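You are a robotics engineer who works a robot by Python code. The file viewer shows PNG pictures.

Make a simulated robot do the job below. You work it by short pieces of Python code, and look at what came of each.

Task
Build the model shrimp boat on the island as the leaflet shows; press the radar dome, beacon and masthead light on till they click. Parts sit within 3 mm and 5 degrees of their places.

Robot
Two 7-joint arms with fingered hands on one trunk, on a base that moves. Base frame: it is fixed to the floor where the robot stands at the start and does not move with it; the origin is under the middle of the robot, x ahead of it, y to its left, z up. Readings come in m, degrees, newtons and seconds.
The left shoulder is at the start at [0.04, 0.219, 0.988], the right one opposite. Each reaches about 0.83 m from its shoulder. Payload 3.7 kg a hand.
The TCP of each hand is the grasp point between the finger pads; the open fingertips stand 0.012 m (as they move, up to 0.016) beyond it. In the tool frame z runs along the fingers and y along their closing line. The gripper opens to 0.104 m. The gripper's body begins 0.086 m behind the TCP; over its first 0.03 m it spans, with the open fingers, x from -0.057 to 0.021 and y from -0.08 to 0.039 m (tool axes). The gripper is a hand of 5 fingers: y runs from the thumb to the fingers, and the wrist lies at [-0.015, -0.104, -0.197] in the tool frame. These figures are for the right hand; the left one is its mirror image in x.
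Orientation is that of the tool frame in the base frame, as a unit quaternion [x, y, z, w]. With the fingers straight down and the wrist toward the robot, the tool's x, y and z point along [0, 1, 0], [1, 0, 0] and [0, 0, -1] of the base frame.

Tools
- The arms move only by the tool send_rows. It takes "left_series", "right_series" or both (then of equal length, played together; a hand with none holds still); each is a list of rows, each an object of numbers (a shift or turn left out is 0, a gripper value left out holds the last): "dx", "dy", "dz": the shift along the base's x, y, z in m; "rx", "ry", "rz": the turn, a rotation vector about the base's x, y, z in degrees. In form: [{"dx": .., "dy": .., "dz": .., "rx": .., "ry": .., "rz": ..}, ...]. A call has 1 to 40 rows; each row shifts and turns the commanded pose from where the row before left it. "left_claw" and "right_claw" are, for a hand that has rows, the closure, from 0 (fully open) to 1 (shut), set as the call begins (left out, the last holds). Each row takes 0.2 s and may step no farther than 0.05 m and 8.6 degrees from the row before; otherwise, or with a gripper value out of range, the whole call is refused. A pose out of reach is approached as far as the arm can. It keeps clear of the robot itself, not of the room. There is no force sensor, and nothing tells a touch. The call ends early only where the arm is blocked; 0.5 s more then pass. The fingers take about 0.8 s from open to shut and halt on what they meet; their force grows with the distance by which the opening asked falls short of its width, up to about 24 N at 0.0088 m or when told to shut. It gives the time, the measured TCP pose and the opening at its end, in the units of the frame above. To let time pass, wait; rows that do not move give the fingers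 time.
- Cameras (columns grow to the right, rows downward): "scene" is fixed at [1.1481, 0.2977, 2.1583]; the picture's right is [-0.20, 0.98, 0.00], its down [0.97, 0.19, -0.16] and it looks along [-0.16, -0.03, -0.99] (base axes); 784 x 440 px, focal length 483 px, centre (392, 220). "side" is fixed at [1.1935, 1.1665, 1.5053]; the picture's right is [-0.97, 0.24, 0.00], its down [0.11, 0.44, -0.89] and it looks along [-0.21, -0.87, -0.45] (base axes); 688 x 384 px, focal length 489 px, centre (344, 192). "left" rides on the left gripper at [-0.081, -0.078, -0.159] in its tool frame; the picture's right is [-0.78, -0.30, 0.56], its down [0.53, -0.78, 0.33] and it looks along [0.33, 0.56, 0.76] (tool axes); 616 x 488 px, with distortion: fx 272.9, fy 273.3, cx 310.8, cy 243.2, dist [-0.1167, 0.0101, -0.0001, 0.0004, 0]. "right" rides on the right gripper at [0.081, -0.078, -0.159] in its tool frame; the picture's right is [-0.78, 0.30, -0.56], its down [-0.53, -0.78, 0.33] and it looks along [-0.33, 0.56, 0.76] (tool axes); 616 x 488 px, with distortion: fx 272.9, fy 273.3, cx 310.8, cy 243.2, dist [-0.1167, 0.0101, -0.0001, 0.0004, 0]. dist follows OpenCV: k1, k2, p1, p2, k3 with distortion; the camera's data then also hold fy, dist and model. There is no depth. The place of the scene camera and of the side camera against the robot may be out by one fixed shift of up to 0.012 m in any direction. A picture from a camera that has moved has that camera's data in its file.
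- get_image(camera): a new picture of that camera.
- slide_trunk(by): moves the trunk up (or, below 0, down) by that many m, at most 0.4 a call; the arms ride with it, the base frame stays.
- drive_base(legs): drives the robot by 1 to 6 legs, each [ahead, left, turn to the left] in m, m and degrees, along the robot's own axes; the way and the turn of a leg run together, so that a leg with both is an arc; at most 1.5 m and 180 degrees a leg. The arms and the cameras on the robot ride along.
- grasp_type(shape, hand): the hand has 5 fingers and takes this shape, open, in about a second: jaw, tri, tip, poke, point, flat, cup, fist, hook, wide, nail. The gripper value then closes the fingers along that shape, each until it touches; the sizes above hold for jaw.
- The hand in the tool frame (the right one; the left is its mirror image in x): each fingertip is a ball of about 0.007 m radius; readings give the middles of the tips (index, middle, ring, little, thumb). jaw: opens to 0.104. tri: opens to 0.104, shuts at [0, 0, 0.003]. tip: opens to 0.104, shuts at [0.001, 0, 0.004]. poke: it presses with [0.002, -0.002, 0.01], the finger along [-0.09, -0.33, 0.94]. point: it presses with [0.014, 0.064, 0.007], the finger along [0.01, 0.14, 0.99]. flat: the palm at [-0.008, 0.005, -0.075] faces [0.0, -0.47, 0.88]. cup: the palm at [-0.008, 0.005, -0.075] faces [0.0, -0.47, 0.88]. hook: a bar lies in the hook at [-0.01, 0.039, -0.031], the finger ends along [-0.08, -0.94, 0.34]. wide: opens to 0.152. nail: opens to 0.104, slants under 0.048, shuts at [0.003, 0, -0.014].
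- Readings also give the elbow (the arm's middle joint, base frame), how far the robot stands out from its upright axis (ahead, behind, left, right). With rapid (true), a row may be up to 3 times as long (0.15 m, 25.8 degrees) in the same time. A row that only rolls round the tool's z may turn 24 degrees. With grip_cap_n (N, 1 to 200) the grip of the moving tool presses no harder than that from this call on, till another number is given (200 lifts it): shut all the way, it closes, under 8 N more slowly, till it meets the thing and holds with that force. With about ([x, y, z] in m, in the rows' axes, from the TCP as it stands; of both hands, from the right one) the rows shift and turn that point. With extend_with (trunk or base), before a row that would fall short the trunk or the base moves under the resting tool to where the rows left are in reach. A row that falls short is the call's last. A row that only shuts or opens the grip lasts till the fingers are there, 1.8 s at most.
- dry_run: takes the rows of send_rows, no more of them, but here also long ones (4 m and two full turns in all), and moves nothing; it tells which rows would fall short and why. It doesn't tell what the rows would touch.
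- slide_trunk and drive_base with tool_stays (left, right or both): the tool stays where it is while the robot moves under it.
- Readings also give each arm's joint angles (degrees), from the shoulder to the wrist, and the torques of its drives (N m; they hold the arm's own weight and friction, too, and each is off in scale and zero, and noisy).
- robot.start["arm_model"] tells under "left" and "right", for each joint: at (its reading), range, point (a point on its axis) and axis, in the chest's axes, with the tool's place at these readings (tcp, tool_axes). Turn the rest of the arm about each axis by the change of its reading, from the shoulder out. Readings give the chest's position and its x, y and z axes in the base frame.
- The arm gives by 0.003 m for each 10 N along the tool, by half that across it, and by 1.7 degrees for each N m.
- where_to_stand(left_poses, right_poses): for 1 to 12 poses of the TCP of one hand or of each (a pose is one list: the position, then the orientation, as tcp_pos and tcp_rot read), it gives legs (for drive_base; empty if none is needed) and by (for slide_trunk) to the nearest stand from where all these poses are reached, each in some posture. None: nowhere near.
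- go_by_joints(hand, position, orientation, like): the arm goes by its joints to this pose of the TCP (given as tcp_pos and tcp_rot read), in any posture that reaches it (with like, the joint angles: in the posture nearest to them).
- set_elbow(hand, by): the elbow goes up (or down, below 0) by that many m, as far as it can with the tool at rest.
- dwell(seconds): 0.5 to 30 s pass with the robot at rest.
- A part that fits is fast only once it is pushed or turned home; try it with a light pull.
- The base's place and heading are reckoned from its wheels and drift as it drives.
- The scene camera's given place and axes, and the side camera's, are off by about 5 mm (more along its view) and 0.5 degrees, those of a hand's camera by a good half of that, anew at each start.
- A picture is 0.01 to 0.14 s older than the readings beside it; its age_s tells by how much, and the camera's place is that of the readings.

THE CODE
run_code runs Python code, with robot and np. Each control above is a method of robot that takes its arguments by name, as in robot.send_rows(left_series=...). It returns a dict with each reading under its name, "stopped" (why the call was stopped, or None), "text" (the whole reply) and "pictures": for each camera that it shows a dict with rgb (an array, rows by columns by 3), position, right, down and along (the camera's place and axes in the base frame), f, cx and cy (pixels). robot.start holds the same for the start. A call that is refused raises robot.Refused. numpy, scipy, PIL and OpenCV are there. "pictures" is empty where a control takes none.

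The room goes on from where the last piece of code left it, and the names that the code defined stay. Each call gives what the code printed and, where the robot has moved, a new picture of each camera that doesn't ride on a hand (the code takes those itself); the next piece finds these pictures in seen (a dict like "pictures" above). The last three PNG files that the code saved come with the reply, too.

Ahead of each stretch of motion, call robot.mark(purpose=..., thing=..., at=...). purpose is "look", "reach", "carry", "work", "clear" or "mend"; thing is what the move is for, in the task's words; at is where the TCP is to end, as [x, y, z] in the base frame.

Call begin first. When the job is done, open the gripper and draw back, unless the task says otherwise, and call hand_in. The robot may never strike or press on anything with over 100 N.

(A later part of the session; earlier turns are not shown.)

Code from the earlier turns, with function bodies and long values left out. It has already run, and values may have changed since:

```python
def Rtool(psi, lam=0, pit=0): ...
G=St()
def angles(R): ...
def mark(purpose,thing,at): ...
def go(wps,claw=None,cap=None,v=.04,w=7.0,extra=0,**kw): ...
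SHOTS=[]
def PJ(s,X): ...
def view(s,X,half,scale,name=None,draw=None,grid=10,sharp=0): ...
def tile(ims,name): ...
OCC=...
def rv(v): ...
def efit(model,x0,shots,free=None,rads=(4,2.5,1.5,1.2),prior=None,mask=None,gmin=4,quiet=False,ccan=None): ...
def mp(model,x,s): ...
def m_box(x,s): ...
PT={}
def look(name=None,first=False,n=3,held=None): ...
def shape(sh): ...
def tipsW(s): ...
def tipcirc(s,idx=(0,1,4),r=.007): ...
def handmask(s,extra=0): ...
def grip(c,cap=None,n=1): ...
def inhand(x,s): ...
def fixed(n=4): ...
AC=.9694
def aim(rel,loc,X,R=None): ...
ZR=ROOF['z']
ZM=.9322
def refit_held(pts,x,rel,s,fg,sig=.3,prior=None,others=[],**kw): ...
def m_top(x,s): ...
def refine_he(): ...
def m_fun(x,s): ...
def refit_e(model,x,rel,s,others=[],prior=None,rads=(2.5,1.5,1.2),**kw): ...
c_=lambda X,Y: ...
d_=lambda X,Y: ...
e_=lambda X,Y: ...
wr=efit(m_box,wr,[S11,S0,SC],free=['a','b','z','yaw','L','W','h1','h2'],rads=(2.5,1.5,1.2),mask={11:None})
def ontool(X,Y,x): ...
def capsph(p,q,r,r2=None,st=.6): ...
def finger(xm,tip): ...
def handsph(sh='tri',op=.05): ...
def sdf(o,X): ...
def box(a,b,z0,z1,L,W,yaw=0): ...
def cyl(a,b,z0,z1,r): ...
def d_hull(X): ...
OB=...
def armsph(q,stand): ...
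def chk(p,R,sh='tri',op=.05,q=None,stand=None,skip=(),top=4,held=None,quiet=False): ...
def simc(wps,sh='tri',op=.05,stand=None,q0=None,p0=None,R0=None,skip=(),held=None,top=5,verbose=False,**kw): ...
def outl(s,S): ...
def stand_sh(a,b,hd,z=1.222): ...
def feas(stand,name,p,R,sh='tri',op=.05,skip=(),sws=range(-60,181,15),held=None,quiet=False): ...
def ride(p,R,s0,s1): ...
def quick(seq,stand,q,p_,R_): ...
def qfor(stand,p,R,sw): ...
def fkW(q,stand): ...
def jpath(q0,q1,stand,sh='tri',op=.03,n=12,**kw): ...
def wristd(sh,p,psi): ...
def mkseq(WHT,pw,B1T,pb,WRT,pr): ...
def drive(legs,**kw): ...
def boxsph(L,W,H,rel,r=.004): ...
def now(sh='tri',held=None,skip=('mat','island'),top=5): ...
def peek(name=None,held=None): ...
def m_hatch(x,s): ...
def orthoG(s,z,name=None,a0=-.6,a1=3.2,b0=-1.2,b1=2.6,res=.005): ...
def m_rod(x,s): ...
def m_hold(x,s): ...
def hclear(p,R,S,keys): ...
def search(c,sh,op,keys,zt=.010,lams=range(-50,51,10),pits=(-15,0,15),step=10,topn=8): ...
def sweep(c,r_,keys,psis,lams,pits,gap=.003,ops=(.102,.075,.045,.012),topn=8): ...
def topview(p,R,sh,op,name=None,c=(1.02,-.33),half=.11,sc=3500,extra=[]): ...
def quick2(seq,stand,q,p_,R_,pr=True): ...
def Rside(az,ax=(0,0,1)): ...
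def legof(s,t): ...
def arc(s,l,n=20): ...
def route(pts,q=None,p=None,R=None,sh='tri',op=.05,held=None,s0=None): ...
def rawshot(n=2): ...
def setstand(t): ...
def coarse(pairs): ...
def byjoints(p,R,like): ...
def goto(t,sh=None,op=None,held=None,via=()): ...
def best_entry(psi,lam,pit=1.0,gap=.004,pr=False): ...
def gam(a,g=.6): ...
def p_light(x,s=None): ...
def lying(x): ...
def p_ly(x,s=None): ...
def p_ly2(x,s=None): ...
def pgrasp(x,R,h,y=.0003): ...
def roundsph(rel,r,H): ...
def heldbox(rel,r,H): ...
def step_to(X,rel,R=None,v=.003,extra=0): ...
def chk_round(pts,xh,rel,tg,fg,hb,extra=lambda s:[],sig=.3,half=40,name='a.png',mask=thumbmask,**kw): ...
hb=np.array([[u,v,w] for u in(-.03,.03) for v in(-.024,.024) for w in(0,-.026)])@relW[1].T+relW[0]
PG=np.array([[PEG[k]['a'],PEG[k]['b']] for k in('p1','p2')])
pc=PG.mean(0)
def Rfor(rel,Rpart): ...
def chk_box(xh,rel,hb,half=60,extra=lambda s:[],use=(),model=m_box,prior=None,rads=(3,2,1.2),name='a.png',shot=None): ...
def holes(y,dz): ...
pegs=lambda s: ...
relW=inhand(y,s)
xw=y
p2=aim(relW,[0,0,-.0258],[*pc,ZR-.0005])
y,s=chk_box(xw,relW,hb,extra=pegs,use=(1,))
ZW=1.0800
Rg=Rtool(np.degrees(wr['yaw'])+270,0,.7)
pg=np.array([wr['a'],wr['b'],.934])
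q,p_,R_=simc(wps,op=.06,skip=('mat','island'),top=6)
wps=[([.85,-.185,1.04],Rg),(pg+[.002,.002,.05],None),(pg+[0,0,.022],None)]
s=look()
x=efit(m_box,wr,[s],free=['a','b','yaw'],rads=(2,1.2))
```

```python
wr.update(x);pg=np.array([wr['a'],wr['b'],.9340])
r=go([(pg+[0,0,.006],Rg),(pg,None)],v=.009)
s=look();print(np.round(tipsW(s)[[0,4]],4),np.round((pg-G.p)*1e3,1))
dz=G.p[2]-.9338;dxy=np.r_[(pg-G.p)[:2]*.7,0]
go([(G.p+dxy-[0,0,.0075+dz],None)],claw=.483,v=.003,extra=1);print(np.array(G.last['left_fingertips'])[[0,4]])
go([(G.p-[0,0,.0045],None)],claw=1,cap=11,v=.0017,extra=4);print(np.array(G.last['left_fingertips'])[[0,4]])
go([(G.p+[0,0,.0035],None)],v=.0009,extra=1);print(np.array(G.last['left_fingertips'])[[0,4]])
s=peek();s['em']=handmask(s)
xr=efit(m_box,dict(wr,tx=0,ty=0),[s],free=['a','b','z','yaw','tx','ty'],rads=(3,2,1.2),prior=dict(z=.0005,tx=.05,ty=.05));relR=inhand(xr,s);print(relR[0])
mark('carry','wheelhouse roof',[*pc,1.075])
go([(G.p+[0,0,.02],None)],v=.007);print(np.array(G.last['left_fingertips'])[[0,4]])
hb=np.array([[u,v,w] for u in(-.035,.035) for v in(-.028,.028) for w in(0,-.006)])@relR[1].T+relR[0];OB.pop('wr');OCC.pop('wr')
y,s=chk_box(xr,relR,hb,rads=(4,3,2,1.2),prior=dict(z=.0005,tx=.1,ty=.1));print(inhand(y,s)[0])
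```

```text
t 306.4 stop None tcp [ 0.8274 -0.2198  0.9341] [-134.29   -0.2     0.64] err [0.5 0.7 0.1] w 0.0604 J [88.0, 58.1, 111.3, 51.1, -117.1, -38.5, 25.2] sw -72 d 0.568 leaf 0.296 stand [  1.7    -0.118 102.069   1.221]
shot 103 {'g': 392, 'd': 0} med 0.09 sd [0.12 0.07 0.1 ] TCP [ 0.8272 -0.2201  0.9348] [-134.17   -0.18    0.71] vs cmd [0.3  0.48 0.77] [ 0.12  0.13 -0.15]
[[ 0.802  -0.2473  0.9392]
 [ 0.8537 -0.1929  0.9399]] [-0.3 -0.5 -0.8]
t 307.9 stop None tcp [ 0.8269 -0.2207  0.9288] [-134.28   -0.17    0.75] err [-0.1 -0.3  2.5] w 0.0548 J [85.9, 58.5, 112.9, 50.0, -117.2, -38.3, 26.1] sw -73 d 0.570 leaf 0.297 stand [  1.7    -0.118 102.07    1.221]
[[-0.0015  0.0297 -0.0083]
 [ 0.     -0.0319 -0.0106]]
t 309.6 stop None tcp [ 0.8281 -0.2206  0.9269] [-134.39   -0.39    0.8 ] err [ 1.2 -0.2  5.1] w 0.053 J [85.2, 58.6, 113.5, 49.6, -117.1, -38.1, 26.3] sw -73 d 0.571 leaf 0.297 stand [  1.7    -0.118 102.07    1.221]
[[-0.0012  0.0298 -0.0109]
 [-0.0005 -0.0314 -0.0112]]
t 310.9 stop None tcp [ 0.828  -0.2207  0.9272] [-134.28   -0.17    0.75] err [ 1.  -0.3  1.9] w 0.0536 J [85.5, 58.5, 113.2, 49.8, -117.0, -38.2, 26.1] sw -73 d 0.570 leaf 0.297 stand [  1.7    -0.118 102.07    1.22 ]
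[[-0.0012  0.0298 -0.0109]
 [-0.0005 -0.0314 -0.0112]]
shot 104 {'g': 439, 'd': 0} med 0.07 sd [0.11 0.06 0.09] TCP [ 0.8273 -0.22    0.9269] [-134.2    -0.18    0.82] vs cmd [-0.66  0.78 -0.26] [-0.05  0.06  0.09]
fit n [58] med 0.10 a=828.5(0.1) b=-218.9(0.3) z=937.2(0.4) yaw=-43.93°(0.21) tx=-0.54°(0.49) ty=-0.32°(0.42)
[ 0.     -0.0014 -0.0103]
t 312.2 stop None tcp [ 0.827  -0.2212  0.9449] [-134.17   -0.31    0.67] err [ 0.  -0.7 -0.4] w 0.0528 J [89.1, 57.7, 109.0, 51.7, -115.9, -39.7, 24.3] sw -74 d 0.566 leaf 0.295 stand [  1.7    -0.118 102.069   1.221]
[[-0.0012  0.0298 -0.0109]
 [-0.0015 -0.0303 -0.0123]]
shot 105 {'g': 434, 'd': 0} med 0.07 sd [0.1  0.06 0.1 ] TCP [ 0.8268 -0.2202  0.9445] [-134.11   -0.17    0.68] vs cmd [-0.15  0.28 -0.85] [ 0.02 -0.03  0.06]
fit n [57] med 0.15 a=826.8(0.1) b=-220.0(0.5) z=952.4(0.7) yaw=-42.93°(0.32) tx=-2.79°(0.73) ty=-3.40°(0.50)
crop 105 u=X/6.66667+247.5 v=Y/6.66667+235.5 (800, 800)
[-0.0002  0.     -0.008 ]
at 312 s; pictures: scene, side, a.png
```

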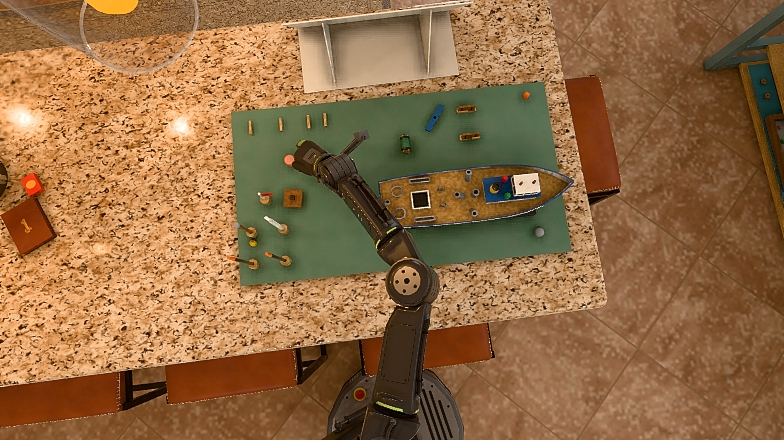

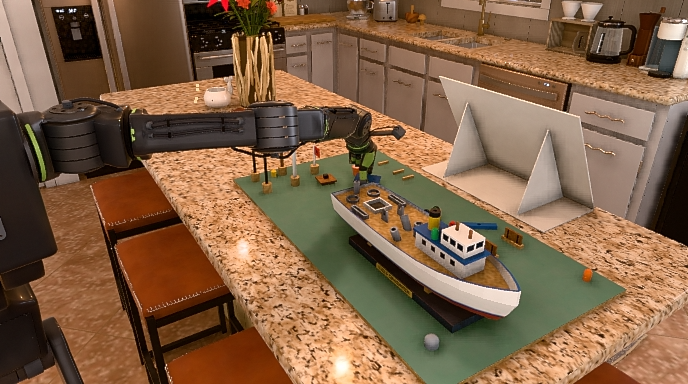

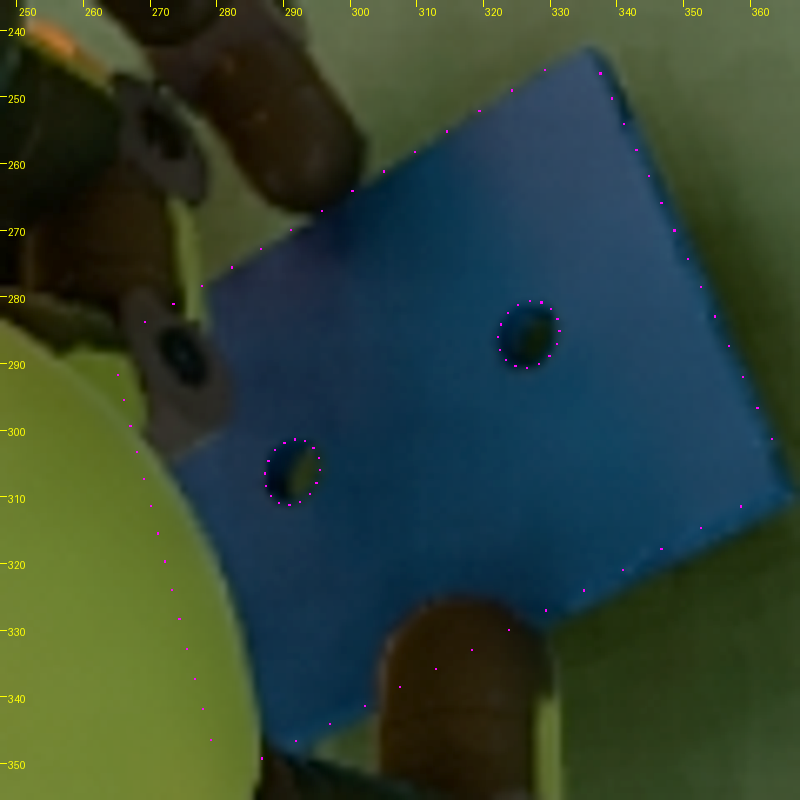

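```python
relR=inhand(y,s);xr=y;heldR=boxsph(.066,.052,.005,relR,r=.004)
Rpart=rv([0,0,np.radians(89.6-180)]);Rp_=Rfor(relR,Rpart);print(angles(Rp_))
pp_=aim(relR,[0,0,-.005],[*pc,1.0955+.011],Rp_)
wps=[(G.p+[.004,.004,.04],None),([.87,-.15,1.08],Rtool(216,1,.7)),([.94,.06,1.135],Rtool(195,3,.7)),(pp_+[-.003,-.04,.022],Rp_),(pp_,None)]
simc(wps,sh='nail',op=.05,held=heldR,skip=('mat','island'),top=6,v=.033,w=5)
r=go(wps,v=.033,w=5);print(np.array(G.last['left_fingertips'])[[0,4]])
y,s=chk_box(xr,relR,hb,extra=pegs,use=(1,),rads=(4,3,2,1.2),prior=dict(z=.002,tx=.1,ty=.1));relR=inhand(y,s);xr=y
print(relR[0],np.round((holes(y,-.005)[::-1]-np.c_[PG,[1.0955]*2])*1e3,2))
```

```text
[178.49  -4.56   1.03]
rows 20 margin [ 56.  29.  41.  48.  48.  65. 146.] dmax 0.570 end q [ 106.    7.   99.   62. -111.  -49.   12.] sw -73 | p1/held@19 9.5 p2/held@19 9.5 wh/held@19 25.0 b2/held@0 25.9 funnel/held@18 30.2 green/held@19 32.3
t 316.8 stop None tcp [0.9707 0.2649 1.1035] [178.62  -4.34   1.3 ] err [ 1.4  0.5 -0. ] w 0.053 J [106.8, 5.4, 100.6, 65.5, -112.0, -47.9, 10.1] sw -71 d 0.535 leaf 0.475 stand [  1.7    -0.118 102.067   1.223]
[[-0.0012  0.0298 -0.0109]
 [-0.0015 -0.0303 -0.0123]]
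shot 106 {'g': 361, 'd': 74} med 0.07 sd [0.06 0.11 0.05] TCP [0.9693 0.2648 1.1032] [178.53  -4.39   1.05] vs cmd [ 0.02  0.46 -0.29] [-0.17  0.02  0.05]
fit n [53, 86] med 0.12 a=969.2(0.1) b=264.8(0.1) z=1110.8(0.2) yaw=-91.27°(0.29) tx=1.34°(0.30) ty=-0.39°(0.36)
crop 106 u=X/6.66667+248.5 v=Y/6.66667+234.5 (800, 800)
crop side* u=X/10+436.5 v=Y/10+188.5 (560, 560)
[-0.0006  0.0002 -0.0075] [[ 0.08  0.99 10.65]
 [-0.33  1.08  9.94]]
at 317 s; pictures: scene, side, a.png
```

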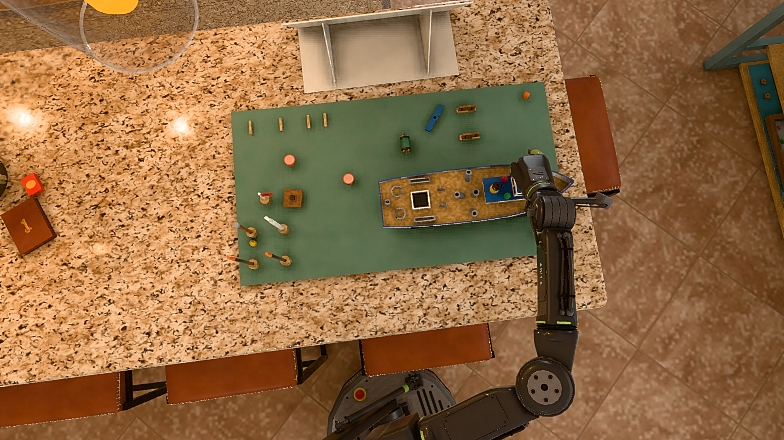

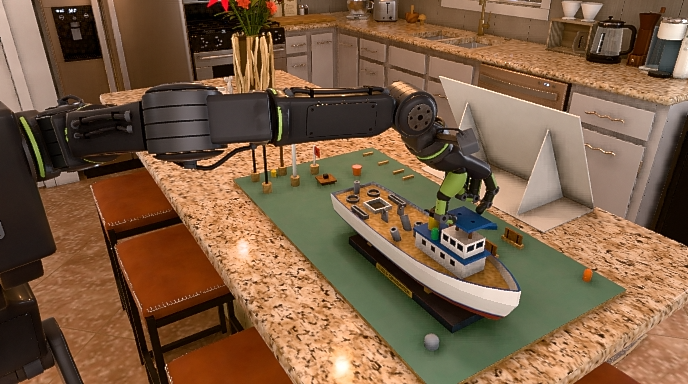

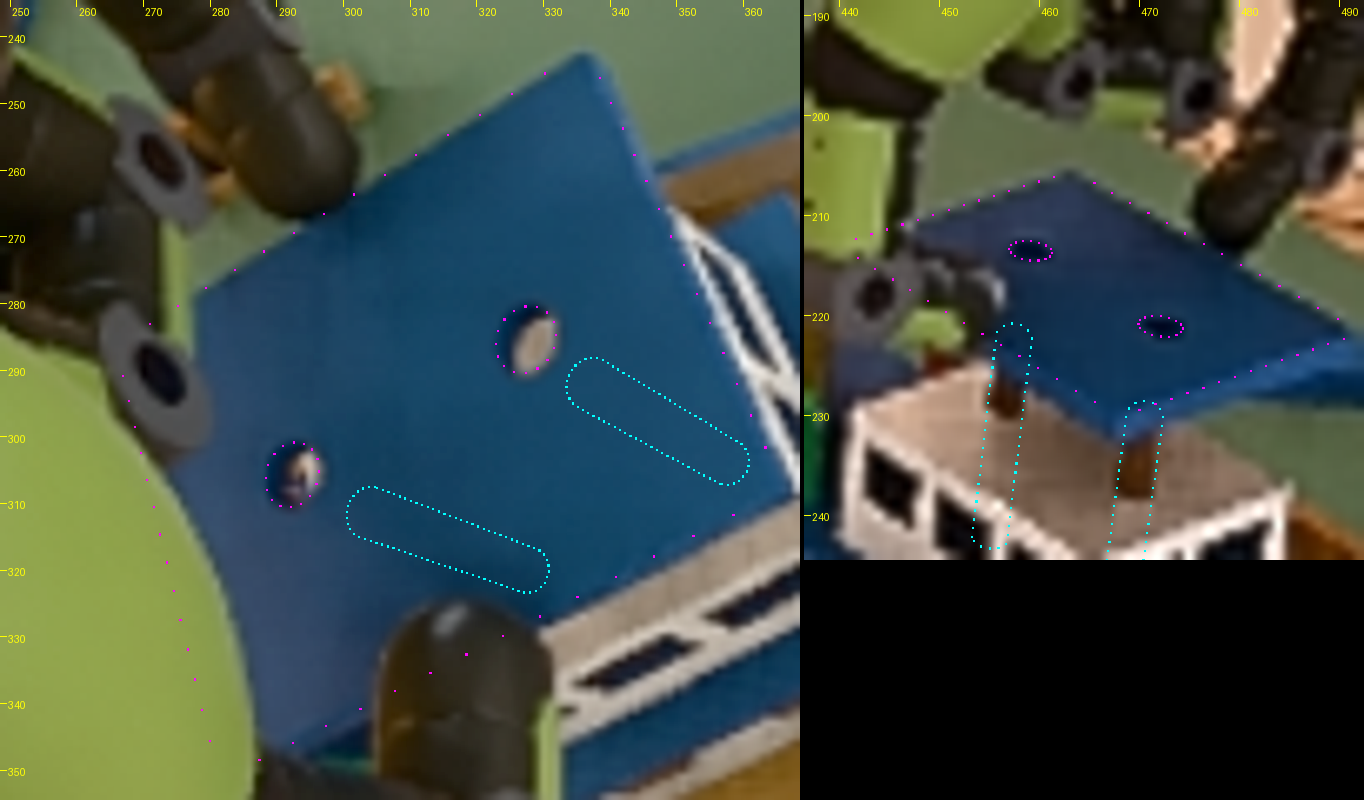

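```python
import inspect
Rp_=Rfor(relR,rv([0,0,np.radians(89.6-180)]))
pt=aim(relR,[0,0,-.005],[*pc,1.0955+.0025],Rp_)
print(pt,G.p)
mark('carry','wheelhouse roof',pt-[0,0,.018])
go([(pt,Rp_)],v=.004)
y,s=chk_box(xr,relR,hb,extra=pegs,use=(1,))
print(np.degrees([y['yaw'],y['tx'],y['ty']]),np.round((holes(y,-.005)[::-1]-np.c_[PG,[1.0955]*2])*1e3,2))
```

```text
[0.9694 0.2637 1.0955] [0.9693 0.2648 1.1032]
t 317.6 stop None tcp [0.9708 0.2639 1.0954] [179.19  -3.16   1.53] err [ 1.4  0.2 -0.1] w 0.053 J [105.2, 5.0, 99.8, 65.3, -112.5, -47.9, 11.7] sw -73 d 0.535 leaf 0.476 stand [  1.7    -0.118 102.071   1.223]
shot 107 {'g': 364, 'd': 76} med 0.07 sd [0.05 0.1  0.05] TCP [0.9695 0.2648 1.0968] [179.28  -3.11   1.57] vs cmd [0.09 1.   1.39] [ 0.08  0.17 -0.1 ]
fit n [52, 85] med 0.12 a=969.3(0.2) b=264.7(0.1) z=1104.2(0.2) yaw=-90.57°(0.30) tx=0.15°(0.31) ty=0.14°(0.39)
crop 107 u=X/6.66667+248.5 v=Y/6.66667+234.5 (800, 800)
crop side* u=X/10+436.5 v=Y/10+191.5 (560, 560)
[-90.5651   0.1453   0.1404] [[-0.05  0.75  3.76]
 [-0.1   0.82  3.68]]
at 318 s; pictures: scene, side, a.png
```

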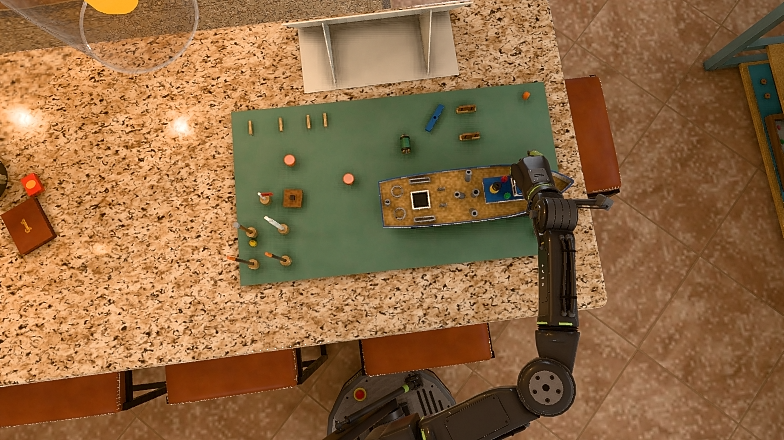

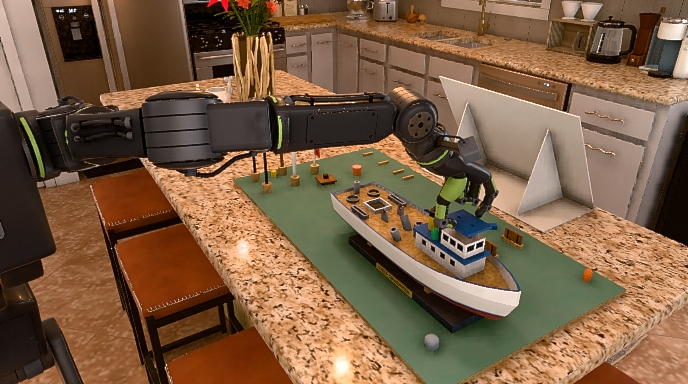

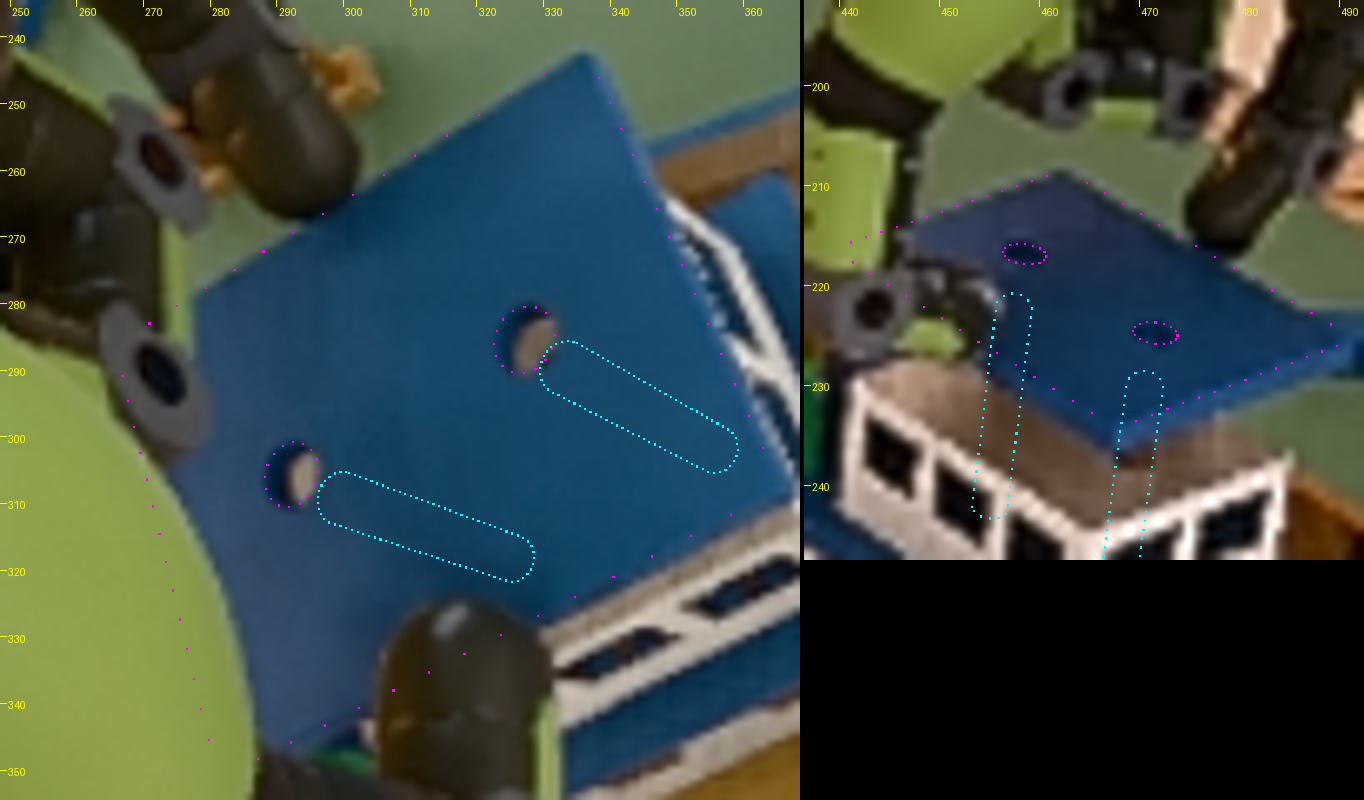

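```python
print(G.p)
go([(G.p+[.0001,-.0009,-.002],G.R),(G.p+[.0001,-.0009,-.005],G.R)],v=.003)
y,s=chk_box(xr,relR,hb,extra=pegs,use=(1,))
print(np.degrees([y['yaw'],y['tx'],y['ty']]),np.round((holes(y,-.005)[::-1]-np.c_[PG,[1.0955]*2])*1e3,2))
```

```text
[0.9695 0.2648 1.0968]
t 318.3 stop None tcp [0.9705 0.262  1.0918] [179.19  -3.16   1.53] err [ 0.9 -1.9 -0. ] w 0.053 J [104.9, 4.8, 100.2, 66.1, -111.9, -47.3, 11.1] sw -73 d 0.533 leaf 0.475 stand [  1.7    -0.118 102.073   1.223]
shot 108 {'g': 377, 'd': 78} med 0.06 sd [0.05 0.1  0.05] TCP [0.97   0.2631 1.0912] [179.29  -3.12   1.52] vs cmd [ 0.4  -0.77 -0.67] [ 0.01 -0.05  0.01]
fit n [52, 85] med 0.12 a=969.9(0.2) b=263.2(0.1) z=1098.7(0.2) yaw=-90.49°(0.31) tx=0.63°(0.32) ty=0.43°(0.38)
crop 108 u=X/6.66667+248.5 v=Y/6.66667+234.5 (800, 800)
crop side* u=X/10+434.5 v=Y/10+194.5 (560, 560)
[-90.4858   0.6318   0.4348] [[ 0.5  -0.64 -1.64]
 [ 0.49 -0.57 -1.97]]
at 318 s; pictures: scene, side, a.png
```

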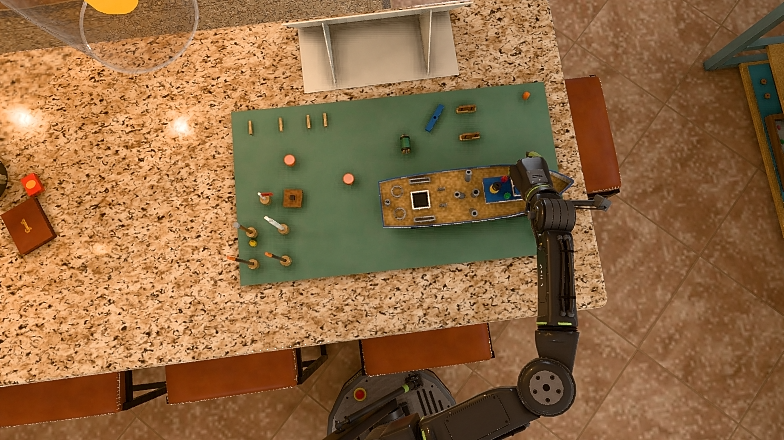

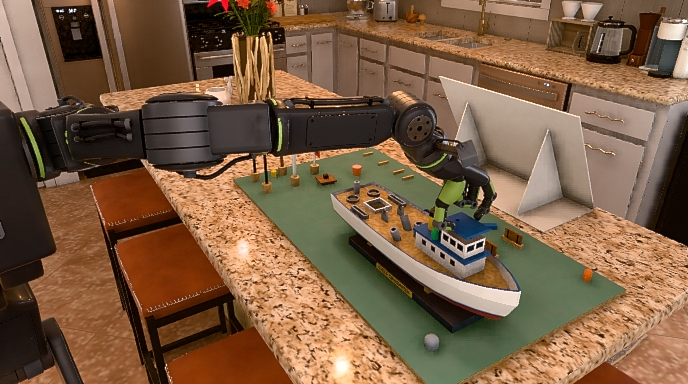

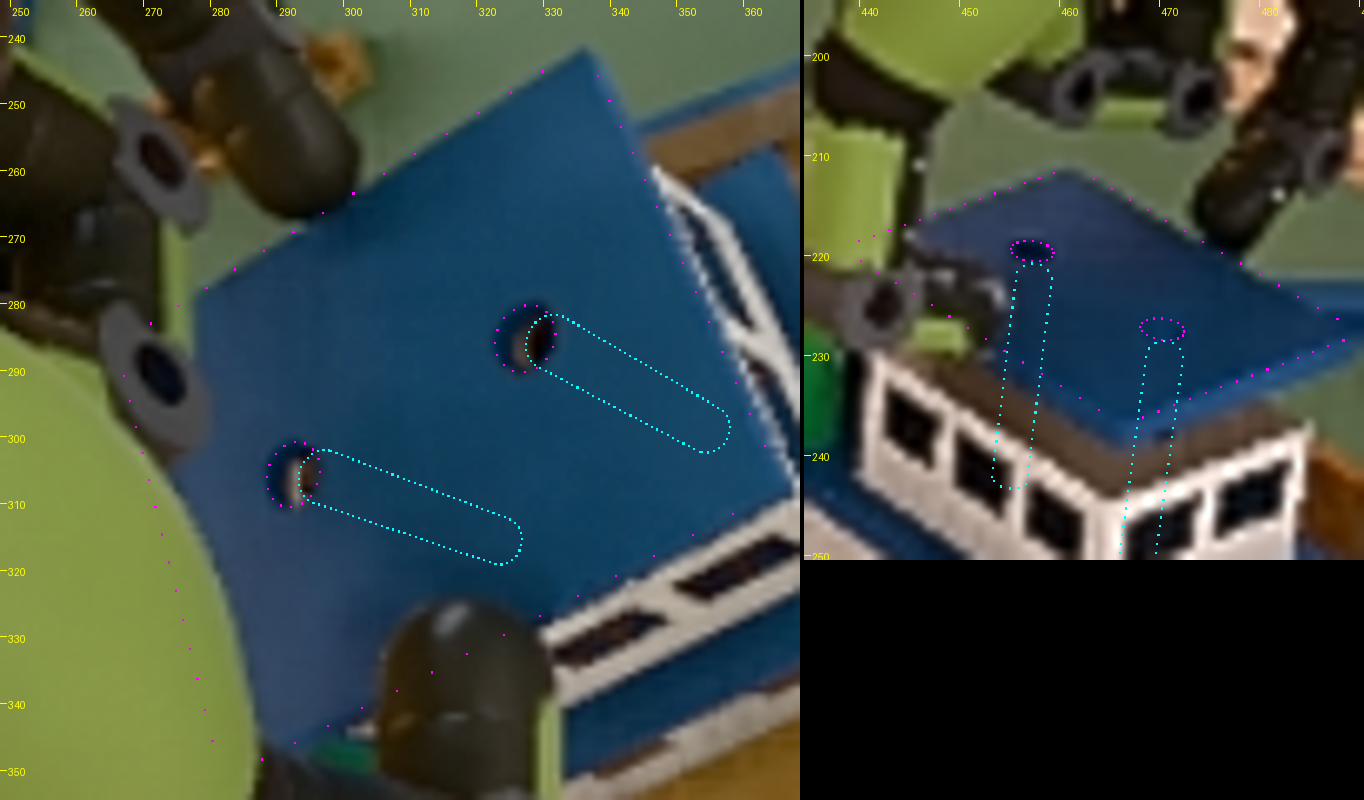

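```python
go([(G.p+[-.0005,.0005,-.002],G.R),(G.p+[-.0006,.0005,-.006],G.R)],v=.003)
y,s=chk_box(xr,relR,hb,extra=pegs,use=(1,))
print(np.degrees([y['yaw'],y['tx'],y['ty']]),np.round((holes(y,-.005)[::-1]-np.c_[PG,[1.0955]*2])*1e3,2))
```

```text
t 319.5 stop None tcp [0.97   0.2633 1.0857] [179.2   -3.16   1.53] err [ 0.6 -0.3  0.5] w 0.053 J [104.2, 5.0, 100.4, 65.7, -111.5, -46.9, 11.3] sw -73 d 0.534 leaf 0.473 stand [  1.7    -0.118 102.075   1.223]
shot 109 {'g': 362, 'd': 77} med 0.07 sd [0.05 0.1  0.05] TCP [0.9691 0.2639 1.0852] [179.26  -3.1    1.5 ] vs cmd [-0.35  0.35  0.02] [-0.02 -0.01 -0.03]
fit n [55, 83] med 0.15 a=969.2(0.2) b=263.8(0.1) z=1092.6(0.2) yaw=-90.83°(0.28) tx=0.12°(0.31) ty=0.96°(0.44)
crop 109 u=X/6.66667+248.5 v=Y/6.66667+235.5 (800, 800)
crop side* u=X/10+434.5 v=Y/10+197.5 (560, 560)
[-90.8326   0.1182   0.9616] [[-0.21 -0.18 -7.89]
 [-0.4  -0.1  -7.94]]
at 320 s; pictures: scene, side, a.png
```

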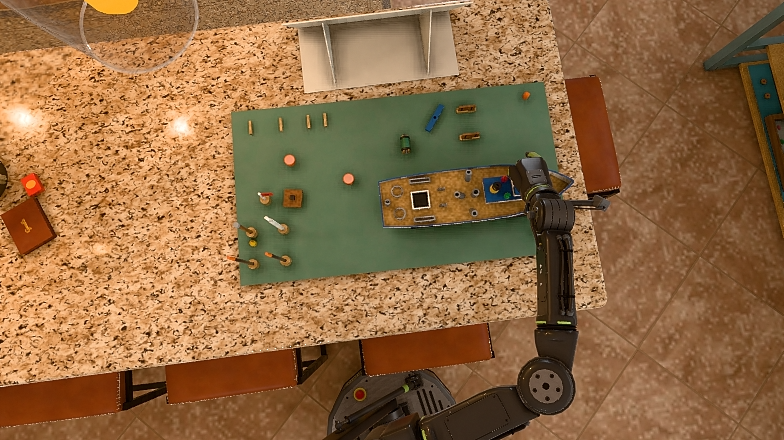

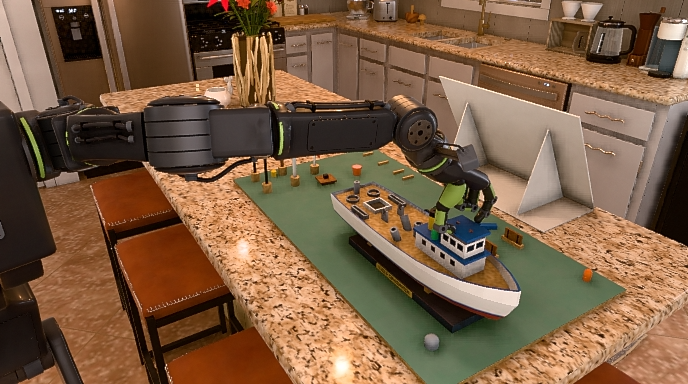

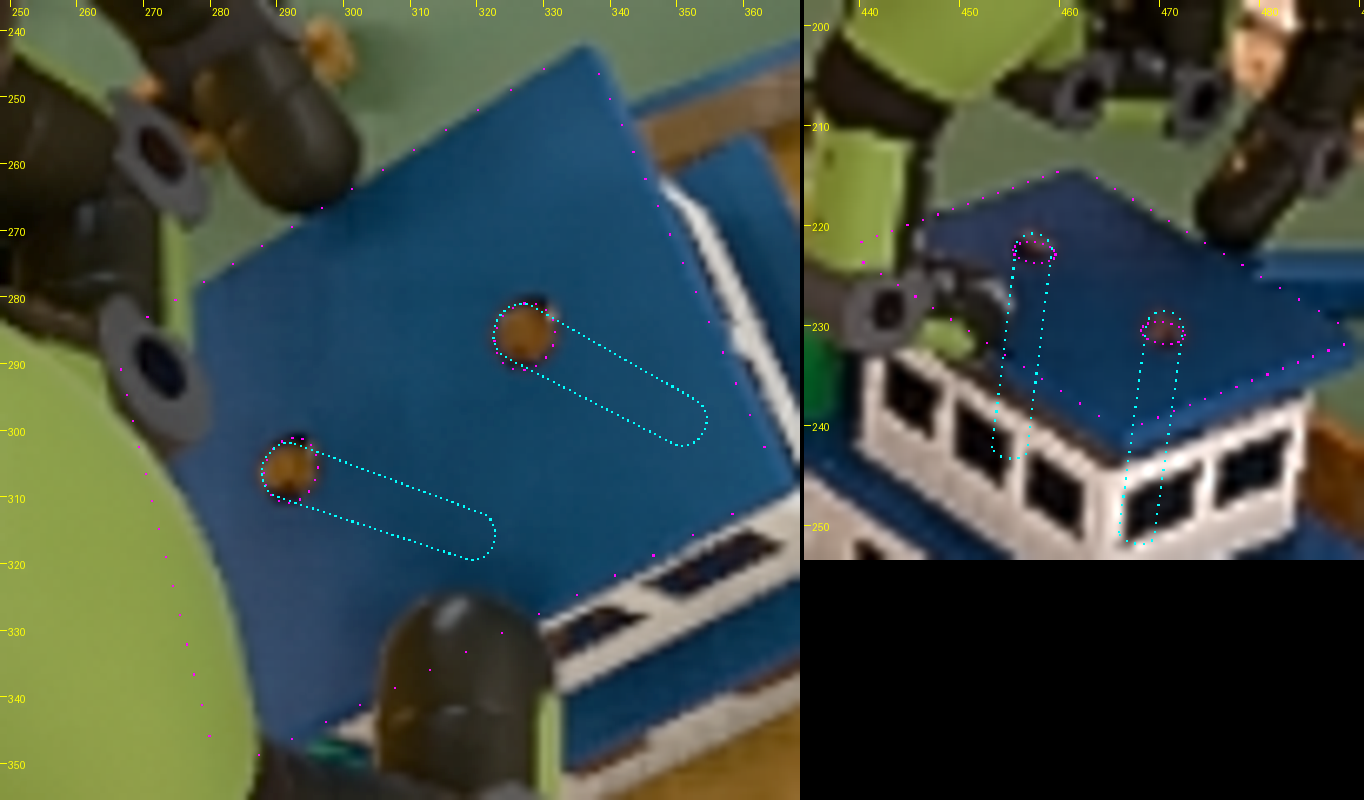

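```python
go([(G.p+[.0003,.0001,-.0072],G.R)],v=.003)
y,s=chk_box(xr,relR,hb,extra=pegs,use=(1,))
print(np.degrees([y['yaw'],y['tx'],y['ty']]),np.round((holes(y,-.005)[::-1]-np.c_[PG,[1.08]*2])*1e3,2))
print(G.last['left_fingertips'])
```

```text
t 320.5 stop None tcp [0.97   0.2626 1.0783] [179.2   -3.16   1.53] err [ 0.6 -1.4  0.3] w 0.053 J [103.5, 5.0, 100.7, 66.0, -110.9, -46.3, 11.1] sw -73 d 0.533 leaf 0.472 stand [  1.7    -0.118 102.078   1.223]
shot 110 {'g': 363, 'd': 79} med 0.07 sd [0.05 0.09 0.04] TCP [0.969  0.2639 1.0784] [179.3   -3.16   1.54] vs cmd [-0.38 -0.15  0.44] [0.06 0.03 0.03]
fit n [42, 78] med 0.20 a=970.6(0.2) b=265.5(0.1) z=1087.3(0.3) yaw=-90.97°(0.24) tx=0.05°(0.36) ty=2.15°(0.38)
crop 110 u=X/6.66667+249.5 v=Y/6.66667+235.5 (800, 800)
crop side* u=X/10+434.5 v=Y/10+201.5 (560, 560)
[-90.971    0.0483   2.1464] [[1.12 1.58 2.33]
 [0.86 1.65 2.32]]
[[-0.0001, 0.0293, -0.0105], [0.0094, -0.0025, -0.0586], [0.0246, -0.0038, -0.0647], [0.0373, -0.0062, -0.0697], [-0.0015, -0.0303, -0.0123]]
at 321 s; pictures: scene, side, a.png
```

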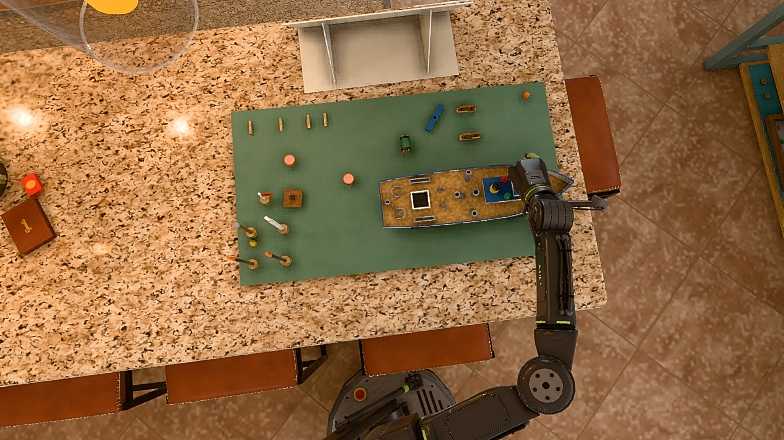

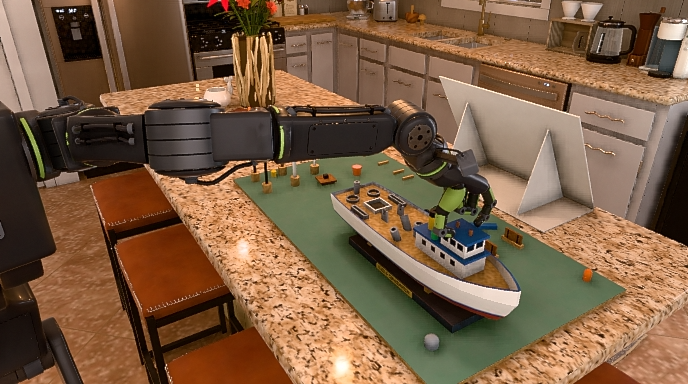

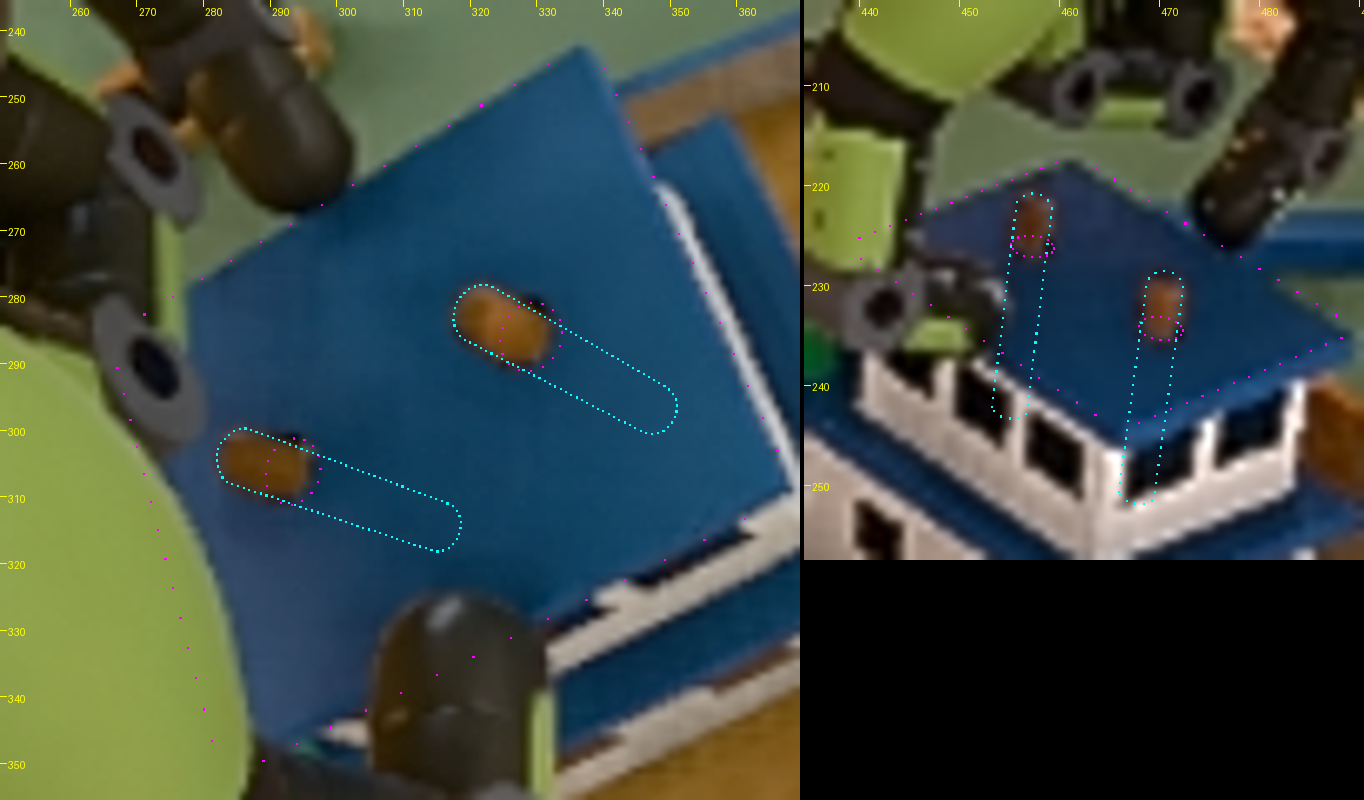

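```python
d=PT['dome'];c=np.array([d['a'],d['b'],ZM+.01])
L=[]
for s in SHOTS:
    if s.get('bad'): continue
    v=s['Rc']@(c-s['C'])
    if v[2]>0:
        u=PJ(s,c[None])[0]
        if 20<u[0]<596 and 20<u[1]<468 and np.hypot(v[0],v[1])/v[2]<1.5: L.append((round(float(np.linalg.norm(v)),3),s['id'],np.round(u),np.round(s['C'],2)))
for l in sorted(L,key=lambda x:x[0])[:40]: print(l)
for k in ['hull','cabin','wh','p1','p2','funnel','green','red','lamp','dome']: print(k,OB[k])
```

```text
(0.292, 100, array([489., 397.]), array([1.05, 0.35, 1.23]))
(0.294, 93, array([521., 438.]), array([1.01, 0.32, 1.23]))
(0.3, 92, array([520., 437.]), array([1.01, 0.32, 1.24]))
(0.3, 110, array([477., 400.]), array([1.05, 0.34, 1.24]))
(0.302, 91, array([519., 438.]), array([1.01, 0.32, 1.24]))
(0.306, 109, array([477., 399.]), array([1.05, 0.34, 1.25]))
(0.312, 108, array([477., 397.]), array([1.05, 0.34, 1.25]))
(0.318, 107, array([476., 398.]), array([1.05, 0.34, 1.26]))
(0.32, 90, array([520., 429.]), array([1.01, 0.32, 1.26]))
(0.326, 106, array([473., 396.]), array([1.05, 0.33, 1.27]))
(0.327, 99, array([491., 393.]), array([1.05, 0.35, 1.27]))
(0.33, 4, array([463.,  24.]), array([0.82, 0.19, 1.12]))
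(0.336, 98, array([492., 390.]), array([1.05, 0.35, 1.28]))
(0.348, 97, array([485., 394.]), array([1.05, 0.35, 1.29]))
(0.35, 94, array([517., 425.]), array([1.01, 0.32, 1.29]))
(0.363, 3, array([471.,  68.]), array([0.82, 0.2 , 1.17]))
(0.368, 9, array([292., 277.]), array([0.89, 0.15, 1.22]))
(0.368, 10, array([292., 277.]), array([0.89, 0.15, 1.22]))
(0.376, 44, array([292., 298.]), array([0.91, 0.14, 1.23]))
(0.381, 36, array([341., 253.]), array([0.91, 0.15, 1.24]))
(0.382, 31, array([288., 286.]), array([0.89, 0.17, 1.25]))
(0.382, 35, array([341., 252.]), array([0.91, 0.15, 1.24]))
(0.383, 32, array([289., 284.]), array([0.89, 0.17, 1.25]))
(0.383, 40, array([324., 272.]), array([0.89, 0.18, 1.25]))
(0.385, 38, array([336., 268.]), array([0.89, 0.17, 1.25]))
(0.386, 37, array([337., 270.]), array([0.89, 0.17, 1.25]))
(0.387, 33, array([290., 286.]), array([0.89, 0.17, 1.25]))
(0.387, 34, array([291., 285.]), array([0.89, 0.17, 1.25]))
(0.387, 43, array([298., 300.]), array([0.91, 0.14, 1.24]))
(0.388, 30, array([291., 286.]), array([0.89, 0.17, 1.25]))
(0.39, 8, array([305., 281.]), array([0.89, 0.15, 1.25]))
(0.39, 39, array([330., 273.]), array([0.89, 0.18, 1.26]))
(0.396, 29, array([295., 288.]), array([0.89, 0.17, 1.26]))
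(0.404, 28, array([312., 284.]), array([0.9 , 0.15, 1.27]))
(0.405, 45, array([308., 303.]), array([0.91, 0.14, 1.27]))
(0.405, 50, array([276., 325.]), array([0.87, 0.13, 1.24]))
(0.412, 7, array([316., 286.]), array([0.89, 0.15, 1.28]))
(0.413, 49, array([280., 327.]), array([0.87, 0.13, 1.25]))
(0.42, 6, array([320., 287.]), array([0.89, 0.15, 1.29]))
(0.424, 48, array([288., 327.]), array([0.87, 0.14, 1.27]))
hull ('fn', <function d_hull at 0x7f948c6c4540>)
cabin ('box', array([0.9694, 0.236 , 1.0358]), array([[1., 0., 0.],
       [0., 1., 0.],
       [0., 0., 1.]]), array([0.029 , 0.065 , 0.0183]))
wh ('box', array([0.9694, 0.2639, 1.0671]), array([[1., 0., 0.],
       [0., 1., 0.],
       [0., 0., 1.]]), array([0.022 , 0.0283, 0.0129]))
p1 ('cyl', array([0.9694, 0.2789, 1.0542]), 0.003, 0.04134447588784007)
p2 ('cyl', array([0.9694, 0.2489, 1.0542]), 0.003, 0.04134447588784007)
funnel ('cyl', array([0.9694, 0.193 , 1.0542]), 0.0095, 0.03584447588784023)
green ('cyl', array([0.99  , 0.2185, 1.0542]), 0.006, 0.020000000000000018)
red ('cyl', array([0.9496, 0.2186, 1.0542]), 0.006, 0.019500000000000073)
lamp ('cyl', array([ 0.82, -0.36,  1.58]), 0.09, 0.6200000000000001)
dome ('cyl', array([1.0703, 0.3184, 0.9322]), 0.0112, 0.020000000000000018)
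at 321 s; pictures: none, as the robot has not moved
```

```python
OB['whroof']=box(.9694,.2639,1.08,1.085,.052,.066)
F=fixed(4)
tile([gam(view(SHOTS[i],c,20,10),.8) for i in(110,4,9)]+[view(F[1],c,20,10)],'a.png')
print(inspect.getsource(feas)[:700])
print(search(c,'tri',.034,['hull'],zt=.0095,lams=range(-40,41,10),pits=(0,),topn=40))
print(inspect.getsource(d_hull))
import os;print([f for f in os.listdir('.') if f.endswith('png')])
```

```text
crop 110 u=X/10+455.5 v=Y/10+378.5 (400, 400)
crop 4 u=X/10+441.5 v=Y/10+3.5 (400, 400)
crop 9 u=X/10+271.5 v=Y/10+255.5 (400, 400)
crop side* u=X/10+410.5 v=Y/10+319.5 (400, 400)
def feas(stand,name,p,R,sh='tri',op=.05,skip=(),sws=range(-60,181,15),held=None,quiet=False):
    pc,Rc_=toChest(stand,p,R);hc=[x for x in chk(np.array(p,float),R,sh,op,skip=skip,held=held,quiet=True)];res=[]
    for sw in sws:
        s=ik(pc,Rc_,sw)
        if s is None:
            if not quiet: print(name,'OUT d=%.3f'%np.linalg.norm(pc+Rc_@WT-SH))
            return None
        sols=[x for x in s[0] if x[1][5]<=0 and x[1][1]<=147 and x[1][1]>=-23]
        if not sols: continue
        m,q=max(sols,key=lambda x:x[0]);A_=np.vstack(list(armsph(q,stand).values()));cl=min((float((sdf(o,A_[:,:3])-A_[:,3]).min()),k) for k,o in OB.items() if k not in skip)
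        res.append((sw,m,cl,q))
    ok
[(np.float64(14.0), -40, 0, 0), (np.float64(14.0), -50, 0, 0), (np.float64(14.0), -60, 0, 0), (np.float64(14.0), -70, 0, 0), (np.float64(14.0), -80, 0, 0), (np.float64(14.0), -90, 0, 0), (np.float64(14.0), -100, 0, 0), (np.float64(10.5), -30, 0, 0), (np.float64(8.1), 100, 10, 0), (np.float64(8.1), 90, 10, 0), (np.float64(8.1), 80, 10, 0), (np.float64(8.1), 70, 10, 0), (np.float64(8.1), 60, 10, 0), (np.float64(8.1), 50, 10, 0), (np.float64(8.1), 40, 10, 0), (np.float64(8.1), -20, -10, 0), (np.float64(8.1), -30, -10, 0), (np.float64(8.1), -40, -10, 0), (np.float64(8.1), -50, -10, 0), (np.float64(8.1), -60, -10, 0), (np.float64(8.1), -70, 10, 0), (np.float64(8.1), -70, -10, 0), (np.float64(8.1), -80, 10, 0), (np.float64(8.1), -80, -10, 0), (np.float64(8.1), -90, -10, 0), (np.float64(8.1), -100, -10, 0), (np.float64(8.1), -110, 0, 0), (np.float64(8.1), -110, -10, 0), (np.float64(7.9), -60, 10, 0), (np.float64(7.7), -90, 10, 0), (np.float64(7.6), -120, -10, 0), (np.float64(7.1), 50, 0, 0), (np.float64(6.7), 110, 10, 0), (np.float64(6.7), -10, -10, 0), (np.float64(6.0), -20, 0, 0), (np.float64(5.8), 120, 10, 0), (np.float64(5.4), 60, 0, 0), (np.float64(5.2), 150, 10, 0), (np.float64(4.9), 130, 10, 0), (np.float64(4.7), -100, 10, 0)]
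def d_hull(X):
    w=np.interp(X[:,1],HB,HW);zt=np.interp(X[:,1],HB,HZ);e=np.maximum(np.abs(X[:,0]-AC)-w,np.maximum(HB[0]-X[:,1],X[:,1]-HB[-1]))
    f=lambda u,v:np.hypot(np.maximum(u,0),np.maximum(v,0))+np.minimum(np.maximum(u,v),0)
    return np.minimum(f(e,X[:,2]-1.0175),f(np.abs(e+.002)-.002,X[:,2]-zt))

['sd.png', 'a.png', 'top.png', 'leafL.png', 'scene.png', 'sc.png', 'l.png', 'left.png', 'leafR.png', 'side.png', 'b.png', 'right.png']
at 321 s; pictures: a.png
```

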